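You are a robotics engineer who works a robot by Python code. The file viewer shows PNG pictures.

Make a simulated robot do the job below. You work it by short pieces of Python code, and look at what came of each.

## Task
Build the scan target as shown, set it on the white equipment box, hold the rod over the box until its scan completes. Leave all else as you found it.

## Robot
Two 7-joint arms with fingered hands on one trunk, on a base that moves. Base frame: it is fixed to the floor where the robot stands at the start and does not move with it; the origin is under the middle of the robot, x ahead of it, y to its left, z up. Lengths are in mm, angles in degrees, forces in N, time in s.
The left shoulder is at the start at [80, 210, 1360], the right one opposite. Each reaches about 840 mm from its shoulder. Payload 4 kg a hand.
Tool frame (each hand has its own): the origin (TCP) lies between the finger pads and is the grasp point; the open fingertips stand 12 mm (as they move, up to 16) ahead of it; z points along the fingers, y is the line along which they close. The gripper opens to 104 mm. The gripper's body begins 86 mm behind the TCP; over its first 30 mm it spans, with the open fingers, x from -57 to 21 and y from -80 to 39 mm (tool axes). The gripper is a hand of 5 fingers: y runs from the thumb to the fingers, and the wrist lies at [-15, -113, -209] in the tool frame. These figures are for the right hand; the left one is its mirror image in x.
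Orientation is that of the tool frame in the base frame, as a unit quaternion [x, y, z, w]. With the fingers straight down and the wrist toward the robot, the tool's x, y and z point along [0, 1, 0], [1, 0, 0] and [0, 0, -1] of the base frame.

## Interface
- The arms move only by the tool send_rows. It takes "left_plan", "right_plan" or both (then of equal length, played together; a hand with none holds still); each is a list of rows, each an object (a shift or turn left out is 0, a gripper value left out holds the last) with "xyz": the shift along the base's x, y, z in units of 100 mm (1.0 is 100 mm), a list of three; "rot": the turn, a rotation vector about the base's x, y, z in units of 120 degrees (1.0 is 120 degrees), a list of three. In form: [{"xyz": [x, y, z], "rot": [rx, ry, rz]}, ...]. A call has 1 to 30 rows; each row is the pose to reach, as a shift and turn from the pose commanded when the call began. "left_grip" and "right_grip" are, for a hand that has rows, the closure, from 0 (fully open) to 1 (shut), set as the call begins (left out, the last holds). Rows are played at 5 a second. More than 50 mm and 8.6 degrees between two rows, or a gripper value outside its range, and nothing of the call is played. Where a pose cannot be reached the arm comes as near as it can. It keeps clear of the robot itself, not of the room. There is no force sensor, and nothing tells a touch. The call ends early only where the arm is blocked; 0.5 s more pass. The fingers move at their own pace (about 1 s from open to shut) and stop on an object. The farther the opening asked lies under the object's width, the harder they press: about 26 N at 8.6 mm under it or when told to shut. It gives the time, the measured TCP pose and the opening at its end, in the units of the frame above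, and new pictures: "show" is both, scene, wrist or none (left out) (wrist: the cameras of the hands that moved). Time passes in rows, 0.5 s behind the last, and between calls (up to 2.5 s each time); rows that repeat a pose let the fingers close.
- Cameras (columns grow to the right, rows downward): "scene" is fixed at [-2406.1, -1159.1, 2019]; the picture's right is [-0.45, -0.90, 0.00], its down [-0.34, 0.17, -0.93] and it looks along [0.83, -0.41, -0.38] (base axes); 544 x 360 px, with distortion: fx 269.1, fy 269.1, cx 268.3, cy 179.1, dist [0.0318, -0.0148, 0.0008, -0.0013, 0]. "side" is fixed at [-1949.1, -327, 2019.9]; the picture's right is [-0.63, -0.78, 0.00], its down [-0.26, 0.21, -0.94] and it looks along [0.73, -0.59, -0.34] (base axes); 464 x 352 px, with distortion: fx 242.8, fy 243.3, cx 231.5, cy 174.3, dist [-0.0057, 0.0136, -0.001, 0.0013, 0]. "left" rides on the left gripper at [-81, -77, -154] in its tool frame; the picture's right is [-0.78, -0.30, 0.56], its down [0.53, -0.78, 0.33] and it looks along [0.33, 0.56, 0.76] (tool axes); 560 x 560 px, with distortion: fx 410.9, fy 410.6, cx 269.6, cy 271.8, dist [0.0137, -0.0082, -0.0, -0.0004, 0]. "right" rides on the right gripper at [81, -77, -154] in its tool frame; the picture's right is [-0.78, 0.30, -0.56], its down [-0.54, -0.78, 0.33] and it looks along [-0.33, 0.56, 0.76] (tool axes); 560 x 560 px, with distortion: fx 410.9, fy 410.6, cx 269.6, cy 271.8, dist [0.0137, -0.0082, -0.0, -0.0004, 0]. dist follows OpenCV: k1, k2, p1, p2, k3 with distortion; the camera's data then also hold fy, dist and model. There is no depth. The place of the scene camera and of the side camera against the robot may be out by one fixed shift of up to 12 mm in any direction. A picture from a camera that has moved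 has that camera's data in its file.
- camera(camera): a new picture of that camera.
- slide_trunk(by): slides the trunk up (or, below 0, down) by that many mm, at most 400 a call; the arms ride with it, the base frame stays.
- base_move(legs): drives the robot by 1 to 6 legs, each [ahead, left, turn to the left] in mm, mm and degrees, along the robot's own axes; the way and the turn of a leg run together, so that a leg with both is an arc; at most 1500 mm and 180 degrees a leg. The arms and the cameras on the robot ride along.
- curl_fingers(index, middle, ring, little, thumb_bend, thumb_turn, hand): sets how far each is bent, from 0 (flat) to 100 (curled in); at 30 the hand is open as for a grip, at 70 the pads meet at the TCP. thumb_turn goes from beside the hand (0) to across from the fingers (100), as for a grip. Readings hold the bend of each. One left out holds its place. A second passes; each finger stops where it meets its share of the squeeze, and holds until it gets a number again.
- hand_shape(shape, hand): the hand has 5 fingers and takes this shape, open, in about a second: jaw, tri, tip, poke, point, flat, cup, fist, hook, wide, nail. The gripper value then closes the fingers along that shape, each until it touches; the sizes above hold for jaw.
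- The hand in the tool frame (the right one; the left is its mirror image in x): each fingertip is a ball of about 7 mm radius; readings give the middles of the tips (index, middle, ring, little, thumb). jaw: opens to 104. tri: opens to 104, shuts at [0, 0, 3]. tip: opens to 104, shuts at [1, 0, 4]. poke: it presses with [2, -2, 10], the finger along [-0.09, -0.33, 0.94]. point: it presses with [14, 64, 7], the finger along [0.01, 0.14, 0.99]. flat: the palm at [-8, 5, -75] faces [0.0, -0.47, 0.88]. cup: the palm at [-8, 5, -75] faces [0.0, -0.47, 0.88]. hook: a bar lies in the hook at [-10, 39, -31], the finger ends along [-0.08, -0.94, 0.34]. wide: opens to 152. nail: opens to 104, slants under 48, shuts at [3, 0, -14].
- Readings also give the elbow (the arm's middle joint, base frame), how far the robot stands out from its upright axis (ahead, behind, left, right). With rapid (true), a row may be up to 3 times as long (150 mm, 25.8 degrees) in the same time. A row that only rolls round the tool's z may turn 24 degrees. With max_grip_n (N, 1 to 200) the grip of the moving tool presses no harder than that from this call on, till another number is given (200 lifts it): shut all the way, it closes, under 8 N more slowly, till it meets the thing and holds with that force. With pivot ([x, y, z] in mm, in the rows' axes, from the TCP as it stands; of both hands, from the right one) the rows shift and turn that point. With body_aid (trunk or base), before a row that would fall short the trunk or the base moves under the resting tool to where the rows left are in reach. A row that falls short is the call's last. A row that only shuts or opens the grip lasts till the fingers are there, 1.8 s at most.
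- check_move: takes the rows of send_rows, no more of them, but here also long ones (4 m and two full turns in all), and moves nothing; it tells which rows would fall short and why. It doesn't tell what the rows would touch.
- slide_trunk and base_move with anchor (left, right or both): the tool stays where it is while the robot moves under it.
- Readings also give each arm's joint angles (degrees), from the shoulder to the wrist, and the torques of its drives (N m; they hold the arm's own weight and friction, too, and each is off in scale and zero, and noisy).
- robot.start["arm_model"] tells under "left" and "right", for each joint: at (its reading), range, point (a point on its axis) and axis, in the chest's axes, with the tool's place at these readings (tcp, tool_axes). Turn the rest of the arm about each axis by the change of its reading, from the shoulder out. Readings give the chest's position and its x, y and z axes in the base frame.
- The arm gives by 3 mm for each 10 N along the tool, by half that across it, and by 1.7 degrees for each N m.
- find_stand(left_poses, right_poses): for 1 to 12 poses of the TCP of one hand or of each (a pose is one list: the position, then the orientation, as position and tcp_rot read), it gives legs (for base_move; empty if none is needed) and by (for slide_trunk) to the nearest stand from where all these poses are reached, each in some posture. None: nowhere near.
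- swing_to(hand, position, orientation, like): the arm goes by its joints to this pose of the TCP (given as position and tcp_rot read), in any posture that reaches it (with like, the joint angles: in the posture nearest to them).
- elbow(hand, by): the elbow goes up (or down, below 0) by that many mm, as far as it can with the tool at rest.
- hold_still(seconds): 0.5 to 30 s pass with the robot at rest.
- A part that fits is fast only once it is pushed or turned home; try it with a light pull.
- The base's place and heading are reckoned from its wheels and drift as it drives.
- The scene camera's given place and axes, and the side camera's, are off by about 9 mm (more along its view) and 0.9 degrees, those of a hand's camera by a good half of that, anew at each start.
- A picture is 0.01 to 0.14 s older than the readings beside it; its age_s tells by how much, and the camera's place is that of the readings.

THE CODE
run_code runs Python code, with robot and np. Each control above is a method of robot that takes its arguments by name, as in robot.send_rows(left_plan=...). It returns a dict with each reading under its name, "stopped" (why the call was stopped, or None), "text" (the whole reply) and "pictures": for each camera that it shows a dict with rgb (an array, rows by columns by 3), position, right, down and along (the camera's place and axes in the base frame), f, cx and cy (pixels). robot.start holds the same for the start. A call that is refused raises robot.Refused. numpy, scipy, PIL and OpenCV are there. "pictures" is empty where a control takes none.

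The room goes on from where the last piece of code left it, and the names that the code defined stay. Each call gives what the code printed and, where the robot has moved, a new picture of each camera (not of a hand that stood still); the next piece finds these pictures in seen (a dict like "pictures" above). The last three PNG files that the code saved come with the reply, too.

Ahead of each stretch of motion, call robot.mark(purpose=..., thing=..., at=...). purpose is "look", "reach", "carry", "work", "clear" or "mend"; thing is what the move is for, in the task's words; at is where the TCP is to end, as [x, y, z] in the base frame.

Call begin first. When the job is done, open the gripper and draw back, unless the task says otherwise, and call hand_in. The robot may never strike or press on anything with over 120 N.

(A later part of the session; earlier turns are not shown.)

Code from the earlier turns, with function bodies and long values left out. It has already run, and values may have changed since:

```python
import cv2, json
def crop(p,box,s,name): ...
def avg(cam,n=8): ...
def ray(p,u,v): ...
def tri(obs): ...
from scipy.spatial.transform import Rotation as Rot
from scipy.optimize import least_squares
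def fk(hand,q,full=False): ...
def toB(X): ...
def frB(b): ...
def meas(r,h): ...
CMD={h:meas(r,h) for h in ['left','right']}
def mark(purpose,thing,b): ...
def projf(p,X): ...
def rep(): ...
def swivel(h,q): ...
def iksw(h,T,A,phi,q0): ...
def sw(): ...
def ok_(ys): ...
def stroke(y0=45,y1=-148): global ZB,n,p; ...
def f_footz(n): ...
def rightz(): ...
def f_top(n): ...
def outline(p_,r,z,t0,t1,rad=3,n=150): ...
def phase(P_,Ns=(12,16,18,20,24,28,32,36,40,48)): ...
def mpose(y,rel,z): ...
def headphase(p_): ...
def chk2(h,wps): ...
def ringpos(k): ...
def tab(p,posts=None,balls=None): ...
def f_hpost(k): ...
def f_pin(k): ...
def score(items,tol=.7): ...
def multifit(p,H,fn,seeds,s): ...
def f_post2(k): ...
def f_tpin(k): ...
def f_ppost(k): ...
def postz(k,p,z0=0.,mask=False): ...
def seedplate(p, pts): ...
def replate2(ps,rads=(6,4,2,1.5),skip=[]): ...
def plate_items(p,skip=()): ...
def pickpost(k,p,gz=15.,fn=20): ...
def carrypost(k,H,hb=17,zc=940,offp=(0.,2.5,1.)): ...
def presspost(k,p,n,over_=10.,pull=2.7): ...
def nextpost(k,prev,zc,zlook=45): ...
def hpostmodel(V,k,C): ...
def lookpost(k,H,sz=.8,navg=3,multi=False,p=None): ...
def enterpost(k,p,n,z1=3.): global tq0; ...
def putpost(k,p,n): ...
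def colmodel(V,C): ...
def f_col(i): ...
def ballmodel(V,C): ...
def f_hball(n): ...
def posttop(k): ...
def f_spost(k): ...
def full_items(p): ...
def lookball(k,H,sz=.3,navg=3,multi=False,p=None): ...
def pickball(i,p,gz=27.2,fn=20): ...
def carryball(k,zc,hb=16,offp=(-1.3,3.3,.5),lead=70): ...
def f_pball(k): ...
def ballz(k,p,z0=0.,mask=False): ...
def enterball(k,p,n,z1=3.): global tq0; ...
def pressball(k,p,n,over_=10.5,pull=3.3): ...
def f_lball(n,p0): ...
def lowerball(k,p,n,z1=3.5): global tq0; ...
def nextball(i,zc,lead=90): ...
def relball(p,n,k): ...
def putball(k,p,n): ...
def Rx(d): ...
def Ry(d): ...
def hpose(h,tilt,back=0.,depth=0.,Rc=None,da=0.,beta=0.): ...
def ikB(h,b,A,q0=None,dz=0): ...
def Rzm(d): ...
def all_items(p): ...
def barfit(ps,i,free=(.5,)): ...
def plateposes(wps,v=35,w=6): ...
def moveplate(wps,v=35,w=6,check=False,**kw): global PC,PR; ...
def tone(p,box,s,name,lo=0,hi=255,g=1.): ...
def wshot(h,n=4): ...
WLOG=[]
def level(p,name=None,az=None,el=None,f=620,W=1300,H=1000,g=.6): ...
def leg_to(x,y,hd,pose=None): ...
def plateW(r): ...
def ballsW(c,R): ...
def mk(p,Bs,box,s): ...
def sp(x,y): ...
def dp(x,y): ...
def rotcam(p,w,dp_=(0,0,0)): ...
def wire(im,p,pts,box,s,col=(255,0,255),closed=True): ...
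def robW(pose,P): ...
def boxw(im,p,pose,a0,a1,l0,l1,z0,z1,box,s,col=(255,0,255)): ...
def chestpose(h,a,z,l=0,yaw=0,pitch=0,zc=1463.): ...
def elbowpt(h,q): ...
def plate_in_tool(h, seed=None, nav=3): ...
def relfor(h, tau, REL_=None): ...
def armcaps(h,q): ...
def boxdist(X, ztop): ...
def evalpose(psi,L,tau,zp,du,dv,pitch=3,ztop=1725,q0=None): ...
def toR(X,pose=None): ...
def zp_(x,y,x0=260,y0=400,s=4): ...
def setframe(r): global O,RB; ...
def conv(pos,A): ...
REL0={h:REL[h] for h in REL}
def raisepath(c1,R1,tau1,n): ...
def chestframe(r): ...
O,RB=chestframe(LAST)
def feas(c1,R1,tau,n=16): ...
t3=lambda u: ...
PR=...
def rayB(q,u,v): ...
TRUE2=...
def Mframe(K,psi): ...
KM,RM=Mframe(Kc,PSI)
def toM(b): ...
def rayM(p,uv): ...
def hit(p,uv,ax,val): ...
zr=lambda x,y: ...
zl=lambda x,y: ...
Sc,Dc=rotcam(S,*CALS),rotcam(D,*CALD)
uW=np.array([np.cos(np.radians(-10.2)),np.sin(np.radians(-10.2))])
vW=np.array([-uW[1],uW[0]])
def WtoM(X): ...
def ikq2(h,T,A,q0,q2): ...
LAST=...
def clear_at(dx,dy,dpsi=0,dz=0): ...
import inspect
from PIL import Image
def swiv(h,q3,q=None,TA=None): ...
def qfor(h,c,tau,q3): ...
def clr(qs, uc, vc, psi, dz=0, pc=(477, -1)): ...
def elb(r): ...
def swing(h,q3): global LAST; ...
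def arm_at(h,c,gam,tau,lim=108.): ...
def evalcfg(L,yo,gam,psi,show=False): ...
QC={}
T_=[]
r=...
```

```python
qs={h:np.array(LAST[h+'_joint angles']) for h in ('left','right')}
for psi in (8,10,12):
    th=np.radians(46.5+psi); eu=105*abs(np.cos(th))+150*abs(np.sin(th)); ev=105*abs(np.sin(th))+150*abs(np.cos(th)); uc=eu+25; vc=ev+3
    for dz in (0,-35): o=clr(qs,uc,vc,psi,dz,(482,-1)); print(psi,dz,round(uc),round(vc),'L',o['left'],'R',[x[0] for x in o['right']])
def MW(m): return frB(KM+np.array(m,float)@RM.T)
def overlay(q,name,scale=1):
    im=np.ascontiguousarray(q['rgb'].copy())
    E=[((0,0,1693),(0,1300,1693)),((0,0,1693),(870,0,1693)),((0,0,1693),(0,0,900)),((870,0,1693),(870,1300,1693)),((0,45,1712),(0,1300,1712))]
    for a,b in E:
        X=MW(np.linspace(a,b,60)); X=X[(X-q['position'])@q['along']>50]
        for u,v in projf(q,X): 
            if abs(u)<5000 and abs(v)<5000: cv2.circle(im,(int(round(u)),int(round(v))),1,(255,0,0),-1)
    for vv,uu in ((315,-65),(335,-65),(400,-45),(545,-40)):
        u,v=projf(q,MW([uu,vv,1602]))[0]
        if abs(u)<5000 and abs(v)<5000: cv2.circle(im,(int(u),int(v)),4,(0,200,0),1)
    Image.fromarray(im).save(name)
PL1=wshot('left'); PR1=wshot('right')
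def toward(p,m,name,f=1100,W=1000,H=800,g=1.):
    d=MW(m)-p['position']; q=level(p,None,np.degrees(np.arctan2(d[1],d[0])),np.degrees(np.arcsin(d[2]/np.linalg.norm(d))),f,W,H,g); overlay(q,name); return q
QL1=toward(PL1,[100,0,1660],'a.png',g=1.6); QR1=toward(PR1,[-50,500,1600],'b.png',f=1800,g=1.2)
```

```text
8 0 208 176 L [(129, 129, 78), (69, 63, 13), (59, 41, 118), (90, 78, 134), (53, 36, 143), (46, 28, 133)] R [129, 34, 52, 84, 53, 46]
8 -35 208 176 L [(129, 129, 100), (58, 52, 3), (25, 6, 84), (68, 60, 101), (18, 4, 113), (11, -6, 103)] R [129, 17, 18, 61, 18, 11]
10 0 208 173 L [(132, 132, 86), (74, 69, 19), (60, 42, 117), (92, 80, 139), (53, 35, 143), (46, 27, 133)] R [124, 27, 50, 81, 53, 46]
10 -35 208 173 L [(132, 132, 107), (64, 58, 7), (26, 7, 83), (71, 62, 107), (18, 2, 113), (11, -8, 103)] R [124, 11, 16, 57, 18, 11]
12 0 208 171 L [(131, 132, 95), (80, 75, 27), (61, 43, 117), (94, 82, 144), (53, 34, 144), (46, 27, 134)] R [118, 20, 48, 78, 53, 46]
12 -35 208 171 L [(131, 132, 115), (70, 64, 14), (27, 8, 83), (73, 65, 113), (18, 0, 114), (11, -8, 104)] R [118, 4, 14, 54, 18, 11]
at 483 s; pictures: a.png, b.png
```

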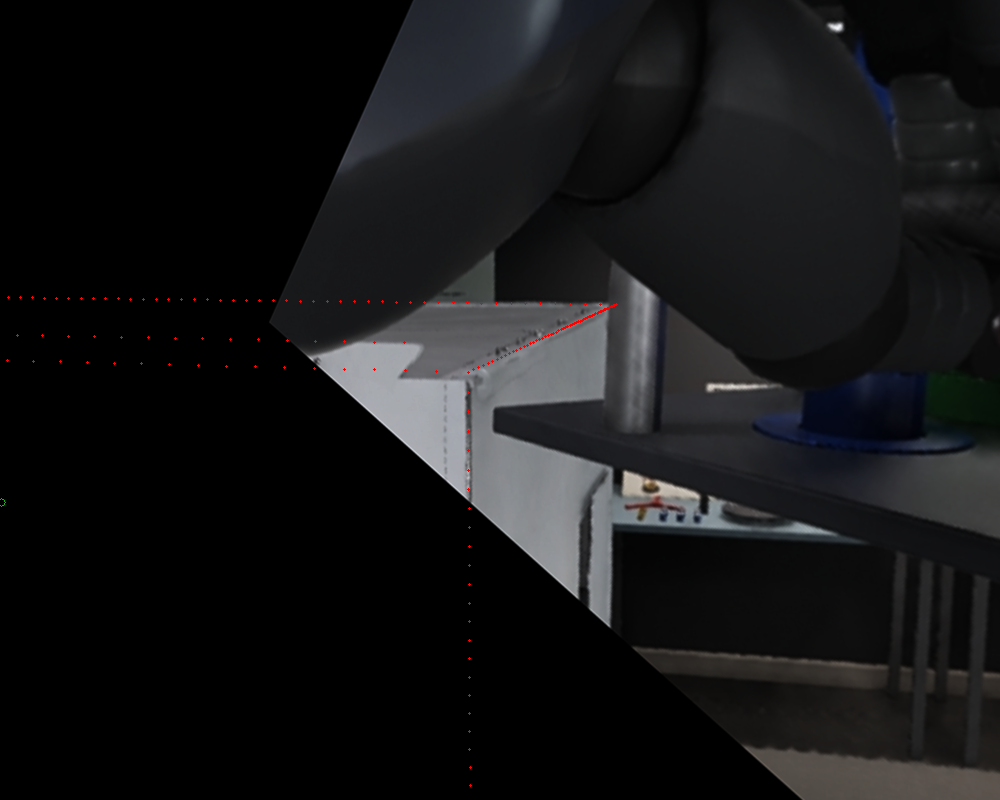

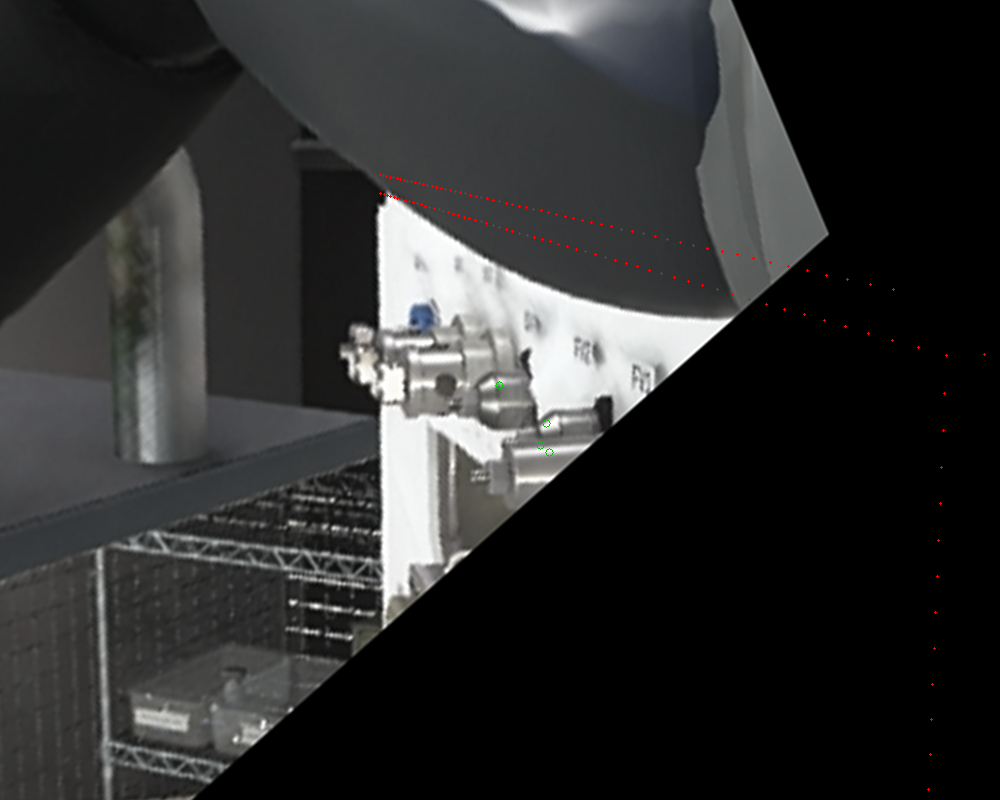

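```python
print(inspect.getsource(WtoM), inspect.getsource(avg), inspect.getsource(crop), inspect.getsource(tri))
print(len(WLOG),[(i,p['hand'],np.round(p['position']).tolist()) for i,p in enumerate(WLOG)][-30:])
sa=avg('side'); sc=avg('scene')
def cr(im,x0,y0,x1,y1,k): return np.array(Image.fromarray(im[y0:y1,x0:x1]).resize(((x1-x0)*k,(y1-y0)*k),Image.LANCZOS))
A_=sa['rgb'] if isinstance(sa,dict) else sa; B_=sc['rgb'] if isinstance(sc,dict) else sc
Image.fromarray(cr(np.uint8(A_),0,65,130,200,8)).save('a.png'); Image.fromarray(cr(np.uint8(B_),0,45,135,185,8)).save('b.png')
```

```text
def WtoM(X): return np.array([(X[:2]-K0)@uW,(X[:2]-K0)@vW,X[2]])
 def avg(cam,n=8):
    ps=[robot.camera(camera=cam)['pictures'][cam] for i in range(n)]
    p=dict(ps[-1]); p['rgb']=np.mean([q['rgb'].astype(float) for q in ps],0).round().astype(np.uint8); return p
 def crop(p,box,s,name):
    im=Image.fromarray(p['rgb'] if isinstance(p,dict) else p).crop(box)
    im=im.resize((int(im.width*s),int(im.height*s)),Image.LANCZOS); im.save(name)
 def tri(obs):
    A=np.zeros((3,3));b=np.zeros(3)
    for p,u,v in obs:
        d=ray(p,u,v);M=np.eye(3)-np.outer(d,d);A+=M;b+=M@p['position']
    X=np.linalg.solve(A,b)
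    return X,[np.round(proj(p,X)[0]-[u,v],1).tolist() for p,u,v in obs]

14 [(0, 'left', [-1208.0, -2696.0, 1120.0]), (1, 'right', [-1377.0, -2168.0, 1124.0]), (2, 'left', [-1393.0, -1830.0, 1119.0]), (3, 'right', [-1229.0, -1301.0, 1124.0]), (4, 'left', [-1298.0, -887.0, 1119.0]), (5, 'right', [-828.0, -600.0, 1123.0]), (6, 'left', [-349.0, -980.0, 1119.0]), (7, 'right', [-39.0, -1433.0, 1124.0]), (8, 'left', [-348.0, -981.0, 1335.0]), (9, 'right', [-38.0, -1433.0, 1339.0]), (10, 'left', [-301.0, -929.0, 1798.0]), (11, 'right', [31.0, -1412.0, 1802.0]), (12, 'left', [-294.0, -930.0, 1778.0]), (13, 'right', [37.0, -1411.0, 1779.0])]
at 483 s; pictures: a.png, b.png
```

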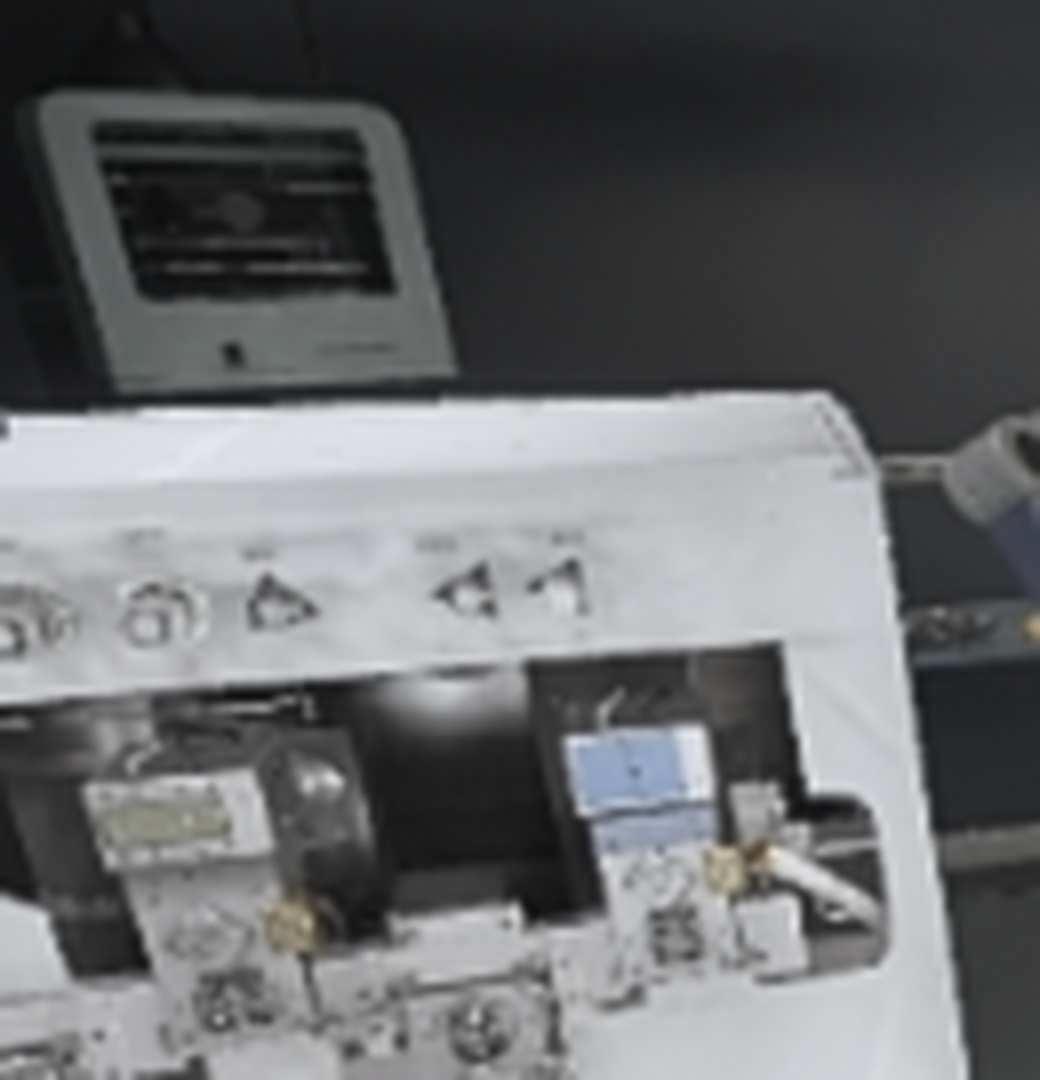

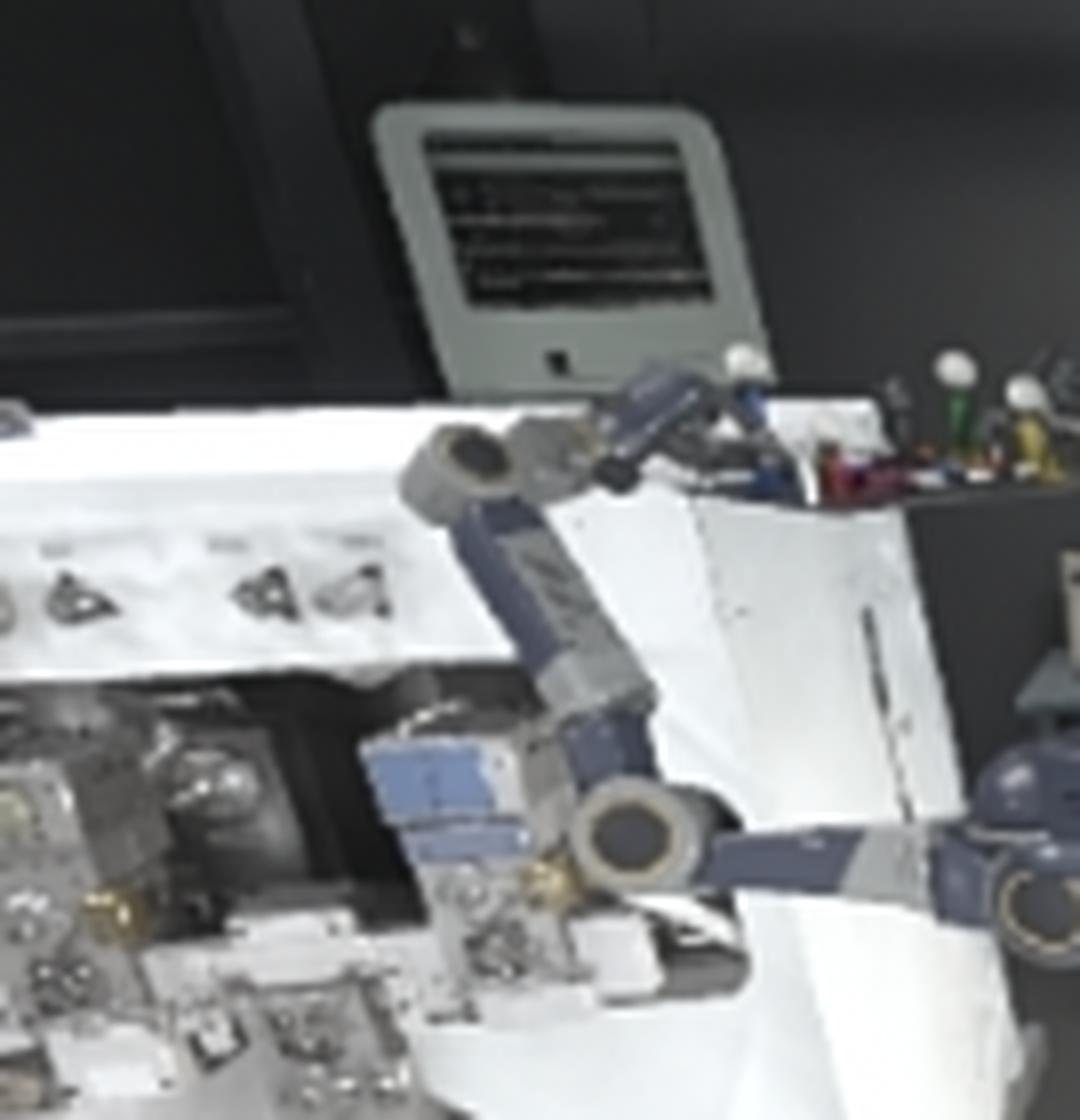

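```python
def rayW(p,uv):
    o=WtoM(np.array(p['position'],float)); d=ray(p,*uv); return o,np.array([d[:2]@uW,d[:2]@vW,d[2]])
def at(od,ax,val): o,d=od; return (o+d*(val-o[ax])/d[ax]).round()
sp=lambda x,y:(x/8-.5,y/8+45-.5); dp=lambda x,y:(x/8-.5,y/8+65-.5)
print('corner',at(rayW(Sc,sp(695,505)),0,0),at(rayW(Dc,dp(878,475)),0,0))
print('base1',at(rayW(Sc,sp(368,593)),0,0),at(rayW(Dc,dp(564,590)),0,0))
print('base2',at(rayW(Sc,sp(272,596)),0,0),at(rayW(Dc,dp(472,593)),0,0))
for u in (-60,-80,-100,-120): print(u,at(rayW(Sc,sp(330,600)),0,u),at(rayW(Dc,dp(562,600)),0,u))
for v in (300,315,330,400): print('hand',v,at(rayM(QR1,(472,476)),1,v),at(rayM(QR1,(505,468)),1,v),'| second',at(rayM(QR1,(525,425)),1,v),at(rayM(QR1,(605,412)),1,v))
q=toward(WLOG[9],[-50,350,1600],'a.png',f=1500,g=1.3); QW9=q; q=toward(WLOG[11],[-50,400,1600],'b.png',f=2200,g=1.3); QW11=q
```

```text
corner [   0.   -5. 1683.] [   0.   -7. 1704.]
base1 [   0.  311. 1604.] [   0.  309. 1601.]
base2 [   0.  394. 1605.] [   0.  389. 1604.]
-60 [ -60.  320. 1607.] [ -60.  307. 1601.]
-80 [ -80.  312. 1610.] [ -80.  306. 1605.]
-100 [-100.  303. 1613.] [-100.  304. 1608.]
-120 [-120.  295. 1616.] [-120.  302. 1612.]
hand 300 [-109.  300. 1594.] [ -92.  300. 1598.] | second [ -82.  300. 1620.] [ -39.  300. 1625.]
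hand 315 [-106.  315. 1591.] [ -89.  315. 1595.] | second [ -78.  315. 1617.] [ -35.  315. 1622.]
hand 330 [-103.  330. 1588.] [ -85.  330. 1591.] | second [ -74.  330. 1614.] [ -31.  330. 1620.]
hand 400 [ -89.  400. 1573.] [ -69.  400. 1577.] | second [ -58.  400. 1602.] [ -11.  400. 1607.]
at 483 s; pictures: a.png, b.png
```

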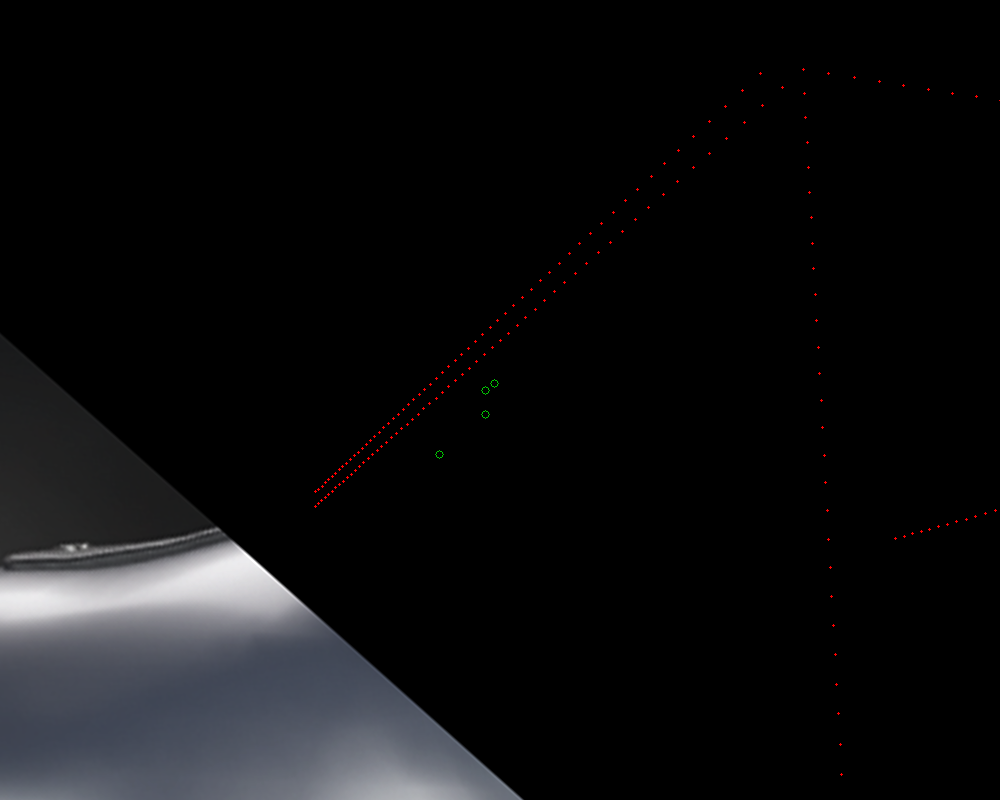

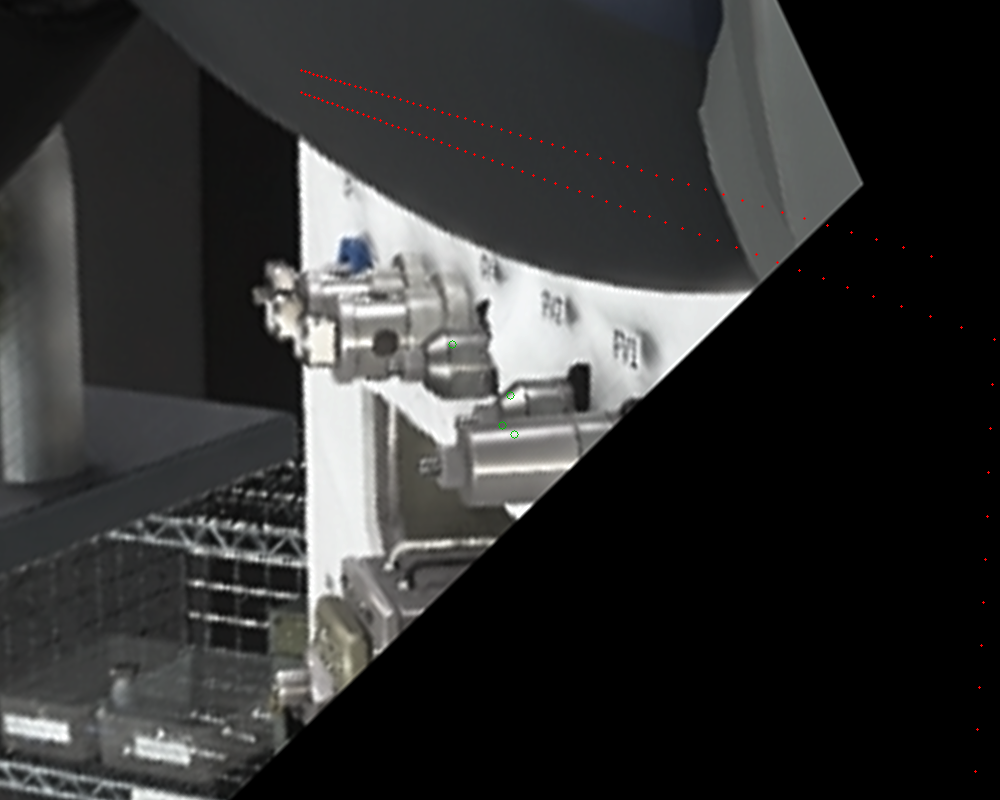

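```python
VALV=[(310,-92,24),(310,-108,6),(392,-82,14),(545,-60,22),(640,-115,32),(740,-115,32)]
def clr2(qs,uc,vc,psi,dz=0,pc=(482,-1),zt=1693):
    out={}
    for h in qs:
        L=[]
        for (a,b,_),r_ in zip(armcaps(h,qs[h]),(48,40,42,32,12,20)):
            P=np.linspace(a,b,30)-[pc[0],pc[1],0]; X=(P@Rzm(psi).T)@RM+[uc,vc,1465+dz]
            d=np.linalg.norm(np.c_[np.maximum(-10-X[:,0],0),np.maximum(-5-X[:,1],0),np.maximum(X[:,2]-zt,0)],axis=1).min()-r_
            dl=np.linalg.norm(np.c_[np.maximum(np.maximum(-10-X[:,0],X[:,0]-20),0),np.maximum(45-X[:,1],0),np.maximum(X[:,2]-1712,0)],axis=1).min()-r_
            dv=min(np.hypot(np.maximum(ut-X[:,0],0),np.maximum(np.hypot(X[:,1]-vv,X[:,2]-1598)-rr,0)).min() for vv,ut,rr in VALV)-r_
            L.append((round(min(d,dl)),round(dv)))
        out[h]=L
    return out
qs={h:np.array(LAST[h+'_joint angles']) for h in ('left','right')}
def follow(h,c,tau,q3):
    t,A=relfor(h,tau,REL0); T=np.array(c)+PR@t; A=PR@A
    q=np.array(LAST[h+'_joint angles'],float); T0,A0=fk(h,q); pm,am=meas(LAST,h)
    return swiv(h,q3,q,(T0+(T-pm),A@am.T@A0))
for psi in (10,13,16):
    th=np.radians(46.5+psi); eu=105*abs(np.cos(th))+150*abs(np.sin(th)); ev=105*abs(np.sin(th))+150*abs(np.cos(th)); uc=eu+22; vc=ev
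    for back in (0,20,40):
        o=clr2(qs,uc,vc-back,psi); sh=Rzm(-psi)@RM@[0,back,0]; c=np.array([480+sh[0],sh[1],1690]); q2={h:follow(h,c,55,qs[h][2]) for h in qs}
        o2=clr2(q2,uc,vc,psi,0,(c[0]+2,c[1]-1))
        print(psi,back,round(uc),round(vc),'high L',o['left'][1],'R',o['right'][1][0],'| final L',o2['left'][1:3],o2['left'][5],'R',[x[0] for x in o2['right']],[q2[h][:2].round().tolist() for h in q2])
```

```text
10 0 205 170 high L (72, 14) R 35 | final L [(70, 10), (17, 103)] (-4, 90) R [133, 27, 30, 62, 20, 13] [[32.0, 99.0], [36.0, 100.0]]
10 20 205 170 high L (72, 22) R 53 | final L [(70, 13), (17, 103)] (-4, 90) R [138, 28, 30, 62, 20, 13] [[31.0, 101.0], [33.0, 101.0]]
10 40 205 170 high L (72, 32) R 71 | final L [(70, 18), (17, 103)] (-4, 90) R [143, 29, 30, 62, 20, 13] [[31.0, 103.0], [30.0, 102.0]]
13 0 205 167 high L (81, 28) R 25 | final L [(79, 22), (17, 100)] (-4, 93) R [124, 17, 28, 57, 20, 13] [[32.0, 99.0], [36.0, 100.0]]
13 20 205 167 high L (81, 38) R 43 | final L [(79, 27), (17, 100)] (-4, 93) R [129, 18, 28, 57, 20, 13] [[31.0, 101.0], [33.0, 101.0]]
13 40 205 167 high L (81, 48) R 61 | final L [(79, 33), (17, 100)] (-4, 93) R [135, 19, 28, 57, 20, 13] [[30.0, 103.0], [30.0, 102.0]]
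16 0 204 162 high L (89, 45) R 15 | final L [(88, 38), (18, 99)] (-4, 99) R [114, 6, 26, 52, 20, 13] [[32.0, 99.0], [36.0, 100.0]]
16 20 204 162 high L (89, 54) R 33 | final L [(88, 43), (18, 99)] (-4, 99) R [120, 8, 26, 52, 20, 13] [[31.0, 101.0], [33.0, 101.0]]
16 40 204 162 high L (89, 66) R 50 | final L [(88, 47), (18, 99)] (-4, 99) R [127, 9, 26, 52, 20, 13] [[30.0, 103.0], [30.0, 103.0]]
at 483 s; pictures: none, as the robot has not moved
```

```python
def base_for(uc,vc,psi,short=0,pc=(482,-1)):
    t=KM+RM@[uc,vc,0]-Rzm(psi)@[pc[0]+short,pc[1],0]     # new B origin in present B
    x,y,hd=LAST['robot x, y, heading']; b=toB([x,y,0]); w=frB(t+Rzm(psi)@b)
    return w[0],w[1],hd+psi
def resync(r):
    global O,RB,KM,RM
    Kw=frB(KM); Rw=RB@RM; O,RB=chestframe(r); KM=toB(Kw); KM[2]=0; RM=RB.T@Rw
tgt=base_for(205,147,12.5,150); lg=leg_to(*tgt); print(np.round(tgt,1),np.round(lg,1))
# clearances along this arc
x0,y0,h0=LAST['robot x, y, heading']; P=np.zeros(3); n=40
for i in range(n):
    P=P+Rzm(lg[2]*(i+.5)/n)@[lg[0]/n,lg[1]/n,0]; ps=lg[2]*(i+1)/n
    if i%8==7: m=toM(P+Rzm(ps)@[482,-1,0]); o=clr2(qs,m[0],m[1],ps); print(m.round(),o['left'],[x[0] for x in o['right']])
for h in CMD:
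    print(h,CMD[h][0])
```

```text
[  234.9 -1258.9    47.4] [ 598.1 -363.9   12.5]
[-320. -250.    0.] [(654, 688), (560, 581), (463, 550), (584, 658), (436, 572), (474, 569)] [590, 466, 393, 513, 392, 409]
[-204. -191.    0.] [(537, 575), (452, 473), (350, 445), (466, 548), (313, 468), (356, 462)] [509, 394, 308, 425, 285, 315]
[ -90. -127.    0.] [(424, 462), (349, 367), (242, 347), (353, 441), (194, 369), (244, 361)] [436, 320, 240, 354, 203, 244]
[ 21. -59.   0.] [(316, 350), (249, 264), (143, 256), (244, 340), (89, 282), (136, 274)] [358, 242, 171, 280, 136, 172]
[128.  15.   0.] [(210, 240), (153, 163), (66, 176), (143, 253), (37, 221), (46, 212)] [274, 161, 107, 203, 75, 99]
left [ 483.57  127.22 1769.76]
right [ 483.22 -132.54 1768.03]
at 483 s; pictures: none, as the robot has not moved
```

```python
fin=KM+RM@[205,147,1770]
mark('carry','scan target to the top of the white equipment box',fin)
r=robot.base_move(legs=[lg]); LAST=r; print(r['stopped'],r['clock'],r['robot x, y, heading'],r['left_opening'],r['right_opening']); resync(r); print(KM, np.degrees(np.arctan2(RM[1,0],RM[0,0])), toM([482,-1,0]))
PL2=wshot('left'); PR2=wshot('right')
QL2=toward(PL2,[60,-20,1640],'a.png',f=700,g=1.0); QR2=toward(PR2,[80,60,1660],'b.png',f=700,g=1.0)
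```

```text
None 487.5 [225.0, -1270.6, 46.3] 0.0 0.2
[408.32 100.13   0.  ] -58.522790102744764 [124.72  10.03   0.  ]
at 488 s; pictures: scene, right, left, side, a.png, b.png
```

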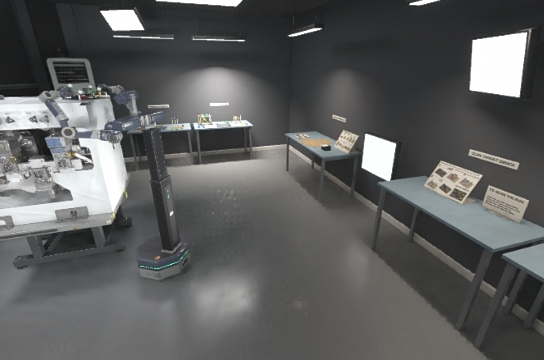

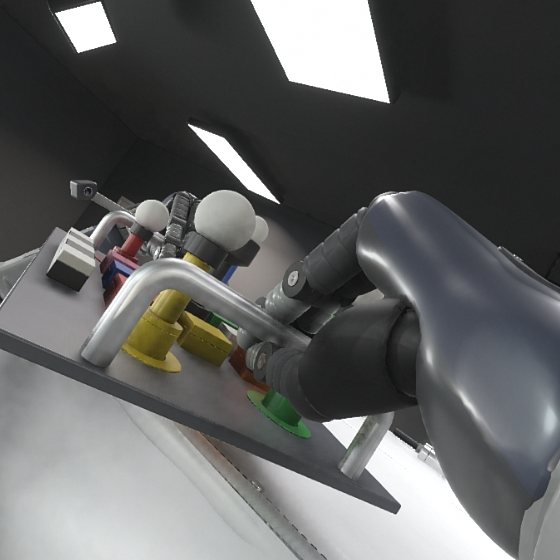

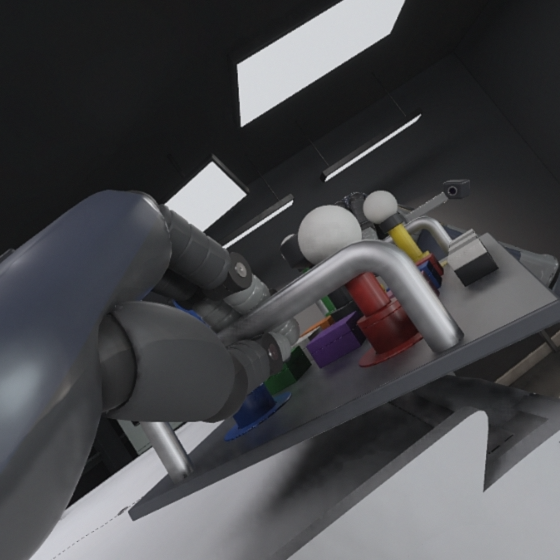

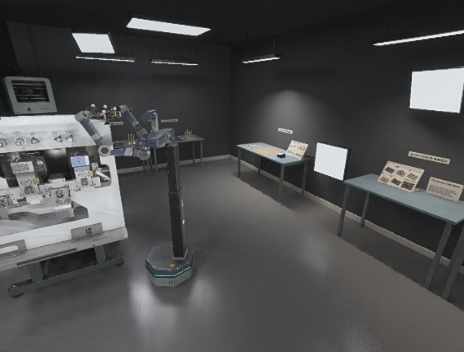

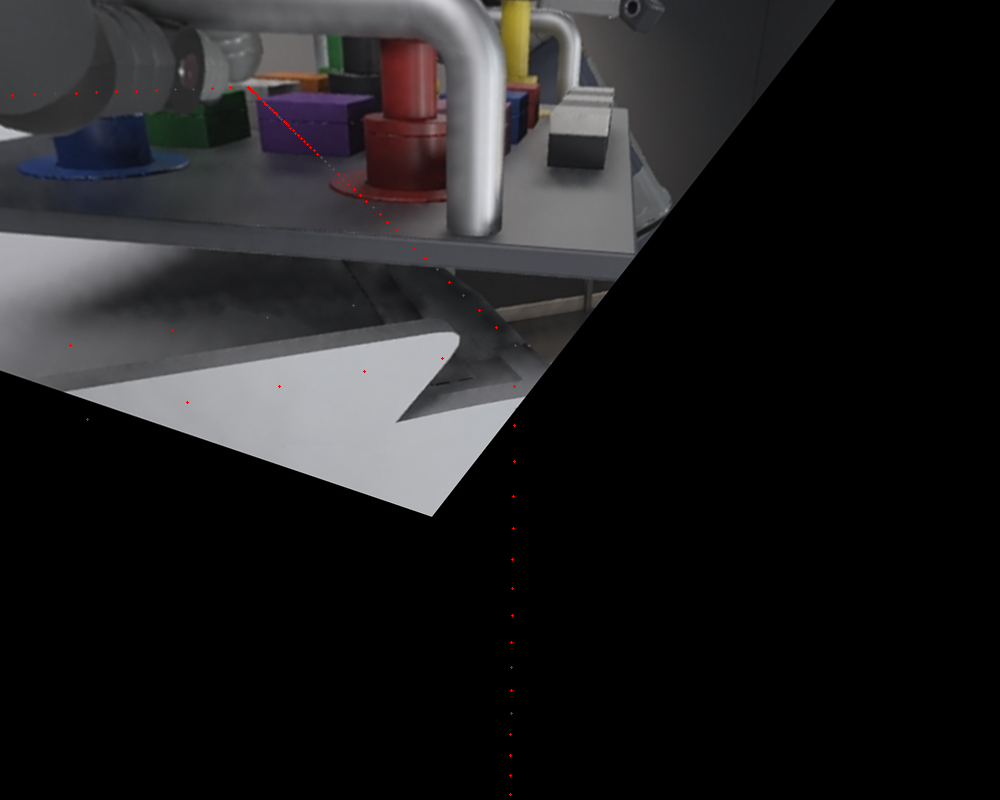

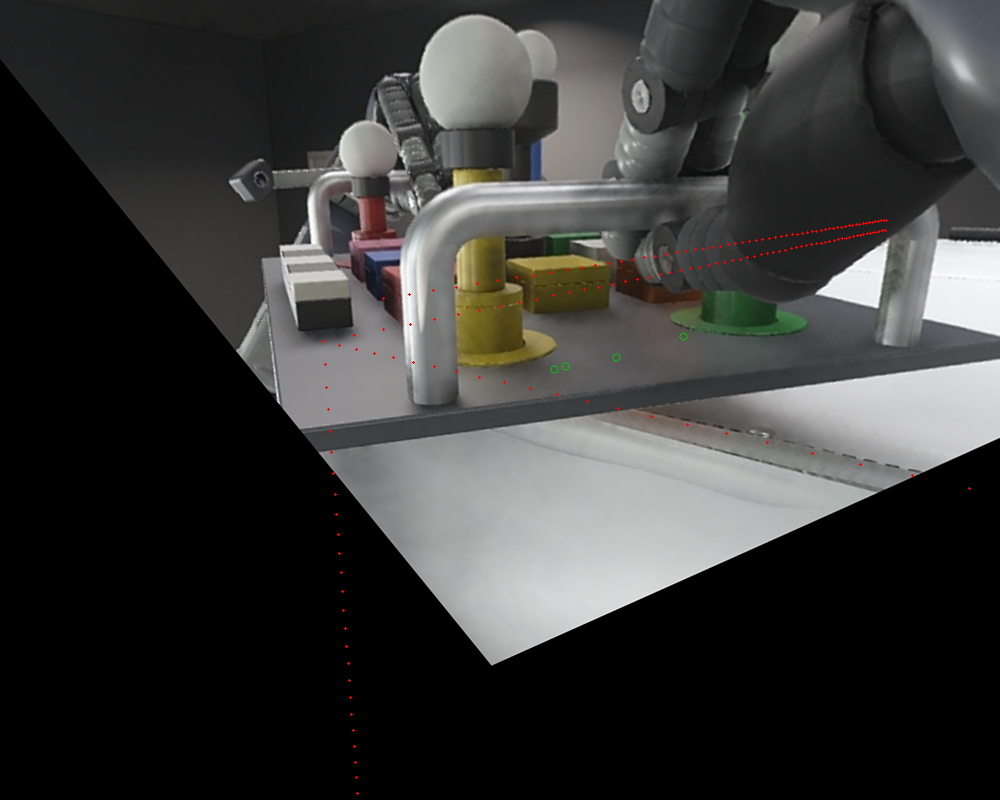

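```python
def triM(obs):
    A=np.zeros((3,3));b=np.zeros(3);R_=[]
    for p,uv in obs:
        o,d=rayM(p,uv); d=d/np.linalg.norm(d); M=np.eye(3)-np.outer(d,d);A+=M;b+=M@o; R_.append((o,d))
    X=np.linalg.solve(A,b); return X.round(1),[round(np.linalg.norm(np.cross(X-o,d)),1) for o,d in R_]
print('cams',toM(toB(PL1['position'])).round(),toM(toB(PL2['position'])).round(),toM(toB(PR2['position'])).round())
print('lip top',triM([(QL1,(420,346)),(QL2,(457,337))]),'notch',triM([(QL1,(400,377)),(QL2,(397,421))]))
for uv in ((455,333),(65,392),(397,421),(524,397),(440,319),(70,374),(520,380)): print(uv,[at(rayM(QL2,uv),0,u).tolist() for u in (-10,0,10)],[at(rayM(QL2,uv),2,z).tolist() for z in (1690,1705)])
for uv in ((600,415),(870,490),(640,410),(920,471),(765,434)): print(uv,[at(rayM(QR2,uv),2,z).tolist() for z in (1680,1690)],at(rayM(QR2,uv),1,0))
q=level(PR2,'a.png',np.degrees(np.arctan2(*(MW([600,1000,1700])-PR2['position'])[[1,0]])),-5,2500,1000,600,1.0); QRod=q
q=level(PL2,'b.png',np.degrees(np.arctan2(*(MW([400,100,1700])-PL2['position'])[[1,0]])),-15,1100,1100,700,1.3); QTop=q
```

```text
cams [-714. -180. 1778.] [-169.   74. 1777.] [ 326. -231. 1778.]
lip top (array([ -26.4,   26. , 1711.5]), [np.float64(0.8), np.float64(0.8)]) notch (array([ -23.4,   41. , 1690.5]), [np.float64(0.8), np.float64(0.8)])
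(455, 333) [[-10.0, 21.0, 1704.0], [0.0, 18.0, 1700.0], [10.0, 15.0, 1695.0]] [[22.0, 11.0, 1690.0], [-11.0, 22.0, 1705.0]]
(65, 392) [[-10.0, 110.0, 1705.0], [0.0, 113.0, 1701.0], [10.0, 115.0, 1696.0]] [[24.0, 118.0, 1690.0], [-9.0, 111.0, 1705.0]]
(397, 421) [[-10.0, 38.0, 1682.0], [0.0, 36.0, 1676.0], [10.0, 34.0, 1670.0]] [[-24.0, 42.0, 1690.0], [-49.0, 47.0, 1705.0]]
(524, 397) [[-10.0, 1.0, 1681.0], [0.0, -3.0, 1675.0], [10.0, -8.0, 1669.0]] [[-24.0, 8.0, 1690.0], [-49.0, 19.0, 1705.0]]
(440, 319) [[-10.0, 25.0, 1709.0], [0.0, 22.0, 1705.0], [10.0, 19.0, 1700.0]] [[34.0, 12.0, 1690.0], [-1.0, 22.0, 1705.0]]
(70, 374) [[-10.0, 108.0, 1709.0], [0.0, 111.0, 1705.0], [10.0, 113.0, 1701.0]] [[35.0, 118.0, 1690.0], [-0.0, 111.0, 1705.0]]
(520, 380) [[-10.0, 3.0, 1687.0], [0.0, -2.0, 1681.0], [10.0, -6.0, 1676.0]] [[-15.0, 5.0, 1690.0], [-42.0, 17.0, 1705.0]]
(600, 415) [[170.0, 22.0, 1680.0], [186.0, -4.0, 1690.0]] [ 184.    0. 1688.]
(870, 490) [[282.0, 13.0, 1680.0], [286.0, -12.0, 1690.0]] [ 284.    0. 1685.]
(640, 410) [[180.0, 40.0, 1680.0], [195.0, 12.0, 1690.0]] [ 201.    0. 1694.]
(920, 471) [[291.0, 42.0, 1680.0], [295.0, 14.0, 1690.0]] [ 297.    0. 1695.]
(765, 434) [[235.0, 45.0, 1680.0], [244.0, 16.0, 1690.0]] [ 250.    0. 1696.]
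at 488 s; pictures: a.png, b.png
```

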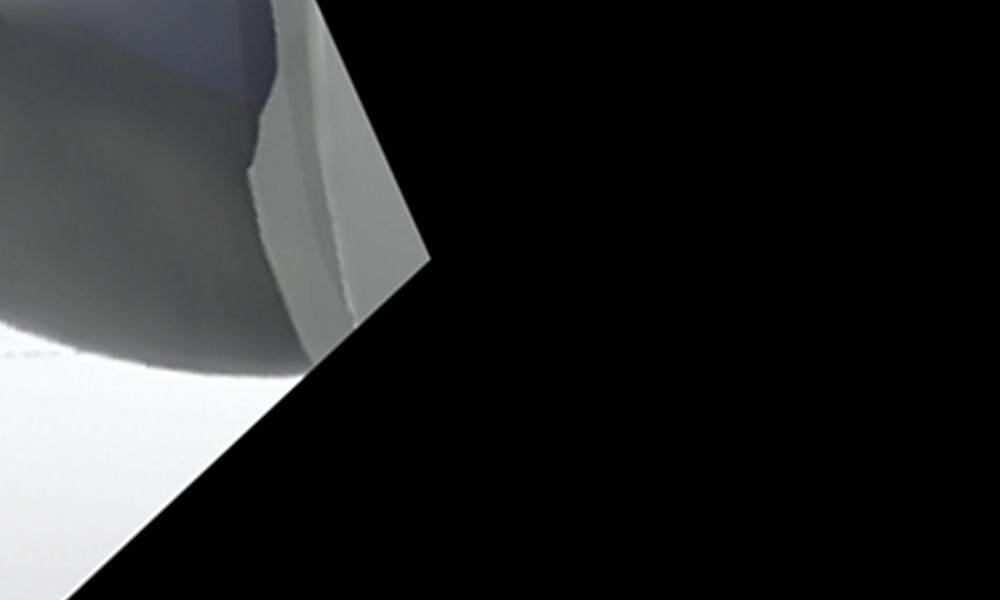

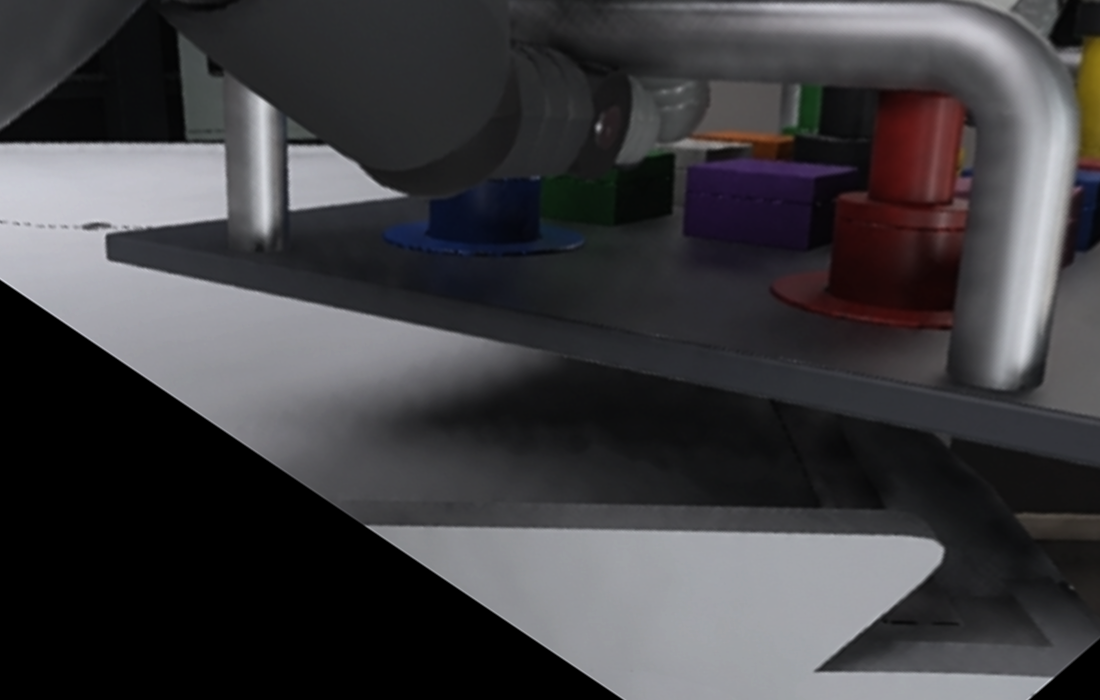

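```python
def planeM(p,a,b):
    o,d1=rayM(p,a); _,d2=rayM(p,b); n=np.cross(d1,d2); n/=np.linalg.norm(n); return n,n@o
def linex(P1,P2,us):
    return [np.linalg.solve(np.array([P1[0],P2[0],[1,0,0]]),[P1[1],P2[1],u]).round(1) for u in us]
print(linex(planeM(QTop,(772,402),(820,505)),planeM(QR2,(640,410),(920,471)),(30,100,200,280)))
print([at(rayM(QTop,uv),2,1688) for uv in ((772,402),(820,505),(97,227),(0,222),(0,144),(320,147))])
q=level(PR2,'a.png',np.degrees(np.arctan2(*(MW([250,900,1700])-PR2['position'])[[1,0]])),-5,2500,1000,600,1.0); QRod=q
crop(PR2,(360,400,480,500),8,'b.png')
```

```text
[array([  30. ,   26.3, 1683.9]), array([ 100. ,   26.1, 1684.4]), array([ 200. ,   25.7, 1685.1]), array([ 280. ,   25.4, 1685.8])]
[array([ 112.,   28., 1688.]), array([  43.,   28., 1688.]), array([ 407.,  344., 1688.]), array([ 423.,  406., 1688.]), array([ 964.,  698., 1688.]), array([ 940.,  356., 1688.])]
at 488 s; pictures: a.png, b.png
```

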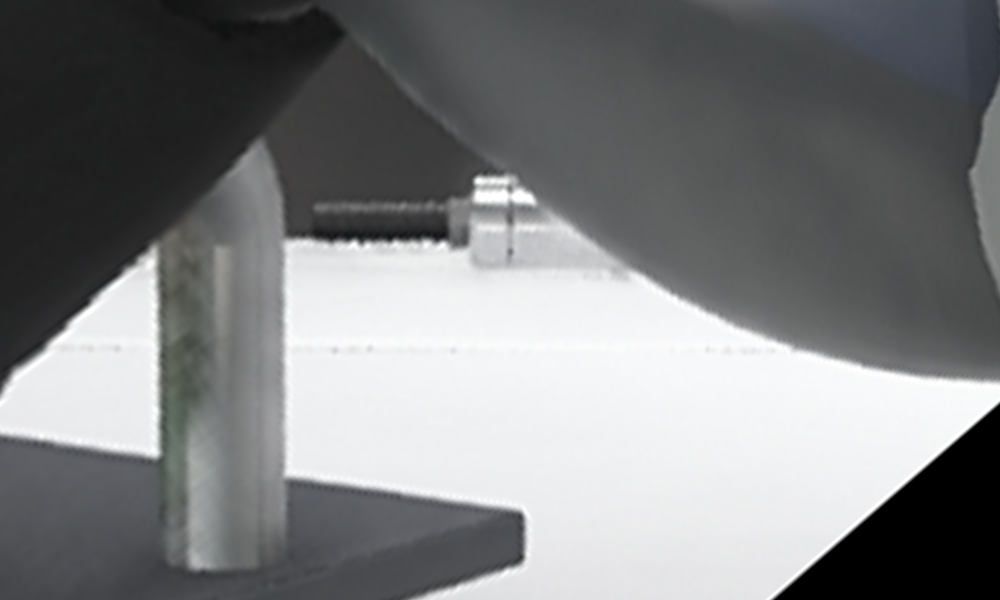

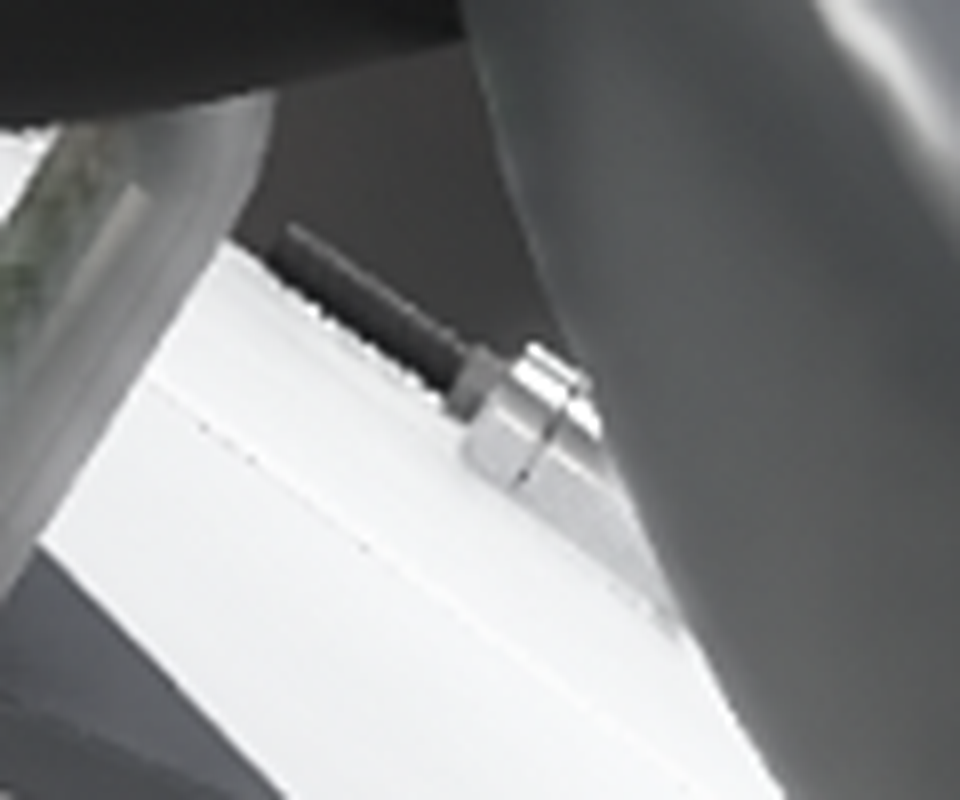

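```python
qs={h:np.array(LAST[h+'_joint angles']) for h in ('left','right')}
for psi in (-2,0,1):
    th=np.radians(58.5+psi); eu=105*abs(np.cos(th))+150*abs(np.sin(th)); ev=105*abs(np.sin(th))+150*abs(np.cos(th)); uc=eu+13; vc=ev+5
    for back in (15,30):
        o=clr2(qs,uc,vc-back,psi,zt=1686); sh=Rzm(-psi)@RM@[0,back,0]; c=np.array([480+sh[0],sh[1],1686]); q2={h:follow(h,c,55,qs[h][2]) for h in qs}
        o2=clr2(q2,uc,vc,psi,0,(c[0]+2,c[1]-1),zt=1686)
        print(psi,back,round(uc),round(vc),'high L',o['left'][1],'R',o['right'][1][0],'| final L',o2['left'][1:3],o2['left'][5],'R',[x[0] for x in o2['right']],[q2[h][:2].round().tolist() for h in q2])
print(TRUE2)
print('corners',[triM([(QTop,(107,235)),(QRod,(0,0))])[0]] and '')
```

```text
-2 15 196 175 high L (81, 25) R 47 | final L [(77, 18), (14, 101)] (-8, 85) R [132, 25, 32, 60, 23, 16] [[32.0, 100.0], [34.0, 100.0]]
-2 30 196 175 high L (81, 31) R 61 | final L [(77, 19), (14, 101)] (-8, 85) R [136, 26, 32, 60, 23, 16] [[31.0, 101.0], [31.0, 101.0]]
0 15 196 173 high L (87, 34) R 41 | final L [(83, 25), (15, 99)] (-8, 87) R [126, 18, 31, 57, 23, 16] [[32.0, 100.0], [34.0, 100.0]]
0 30 196 173 high L (87, 42) R 54 | final L [(83, 28), (15, 99)] (-8, 87) R [130, 19, 31, 57, 23, 16] [[31.0, 101.0], [31.0, 101.0]]
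1 15 196 172 high L (89, 40) R 38 | final L [(86, 29), (15, 98)] (-8, 89) R [123, 15, 30, 56, 23, 16] [[32.0, 100.0], [34.0, 100.0]]
1 30 196 172 high L (89, 48) R 51 | final L [(86, 32), (15, 98)] (-8, 89) R [127, 16, 30, 56, 23, 16] [[31.0, 101.0], [31.0, 101.0]]
{'left': (array([ -0.29, 127.35,  28.84]), array([[ 1.  ,  0.05,  0.06],
       [ 0.08, -0.55, -0.83],
       [-0.  ,  0.83, -0.55]])), 'right': (array([   0.22, -126.47,   35.39]), array([[-0.99,  0.04,  0.11],
       [ 0.11,  0.57,  0.81],
       [-0.04,  0.82, -0.57]]))}
corners
at 488 s; pictures: none, as the robot has not moved
```

```python
def hitB(p,uv,ax,val): o=toB(p['position']); d=ray(p,*uv)@RB; return (o+d*(val-o[ax])/d[ax]).round(1)
for y in (145,149):
    print('left edge',y,[hitB(QTop,uv,1,y).tolist() for uv in ((108,260),(560,356),(1098,465))],'top',hitB(QTop,(107,235),1,y))
    print('right edge',-y-2,[hitB(QR2,uv,1,-y-2).tolist() for uv in ((322,451),(700,394))],hitB(QRod,(524,562),1,-y-2),'top',hitB(QRod,(524,513),1,-y-2))
tgt=base_for(196,150,-1,0); lg=leg_to(*tgt); print(lg)
```

```text
left edge 145 [[589.7, 145.0, 1735.2], [474.7, 145.0, 1731.8], [398.0, 145.0, 1730.1]] top [ 589.1  145.  1740.6]
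right edge -147 [[389.5, -147.0, 1720.6], [487.2, -147.0, 1724.7]] [ 599.7 -147.  1726.3] top [ 599.7 -147.  1731.6]
left edge 149 [[583.7, 149.0, 1736.4], [472.0, 149.0, 1733.1], [397.6, 149.0, 1731.5]] top [ 583.1  149.  1741.6]
right edge -151 [[389.3, -151.0, 1722.1], [484.4, -151.0, 1726.1]] [ 594.  -151.  1727.6] top [ 594.  -151.  1732.8]
[156.38170716249297, 23.50147627175945, -1.0]
at 488 s; pictures: none, as the robot has not moved
```

```python
r=robot.base_move(legs=[lg]); LAST=r; print(r['stopped'],r['clock'],r['robot x, y, heading'],r['left_opening'],r['right_opening']); resync(r); print(KM, np.degrees(np.arctan2(RM[1,0],RM[0,0])), toM([482,-1,0]))
for h in CMD: pm,am=meas(r,h); print(h,(pm-CMD[h][0]).round(1),r[h+'_joint torques'])
PL3=wshot('left'); PR3=wshot('right')
QL3=toward(PL3,[60,200,1680],'a.png',f=600,g=1.0); QR3=toward(PR3,[250,100,1680],'b.png',f=600,g=1.0)
```

```text
None 489.8 [323.1, -1140.8, 45.5] 0.0 0.2
[246.12  83.09   0.  ] -57.49758802614879 [197.67 153.75   0.  ]
left [ 1.3 -5.7 -2.9] [1.49, 15.78, 5.44, 0.86, 1.55, 2.5, 0.18]
right [ 0.9  3.7 -1.1] [-0.03, 14.68, 5.53, 1.19, 2.02, -2.94, -0.06]
at 490 s; pictures: scene, right, left, side, a.png, b.png
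```

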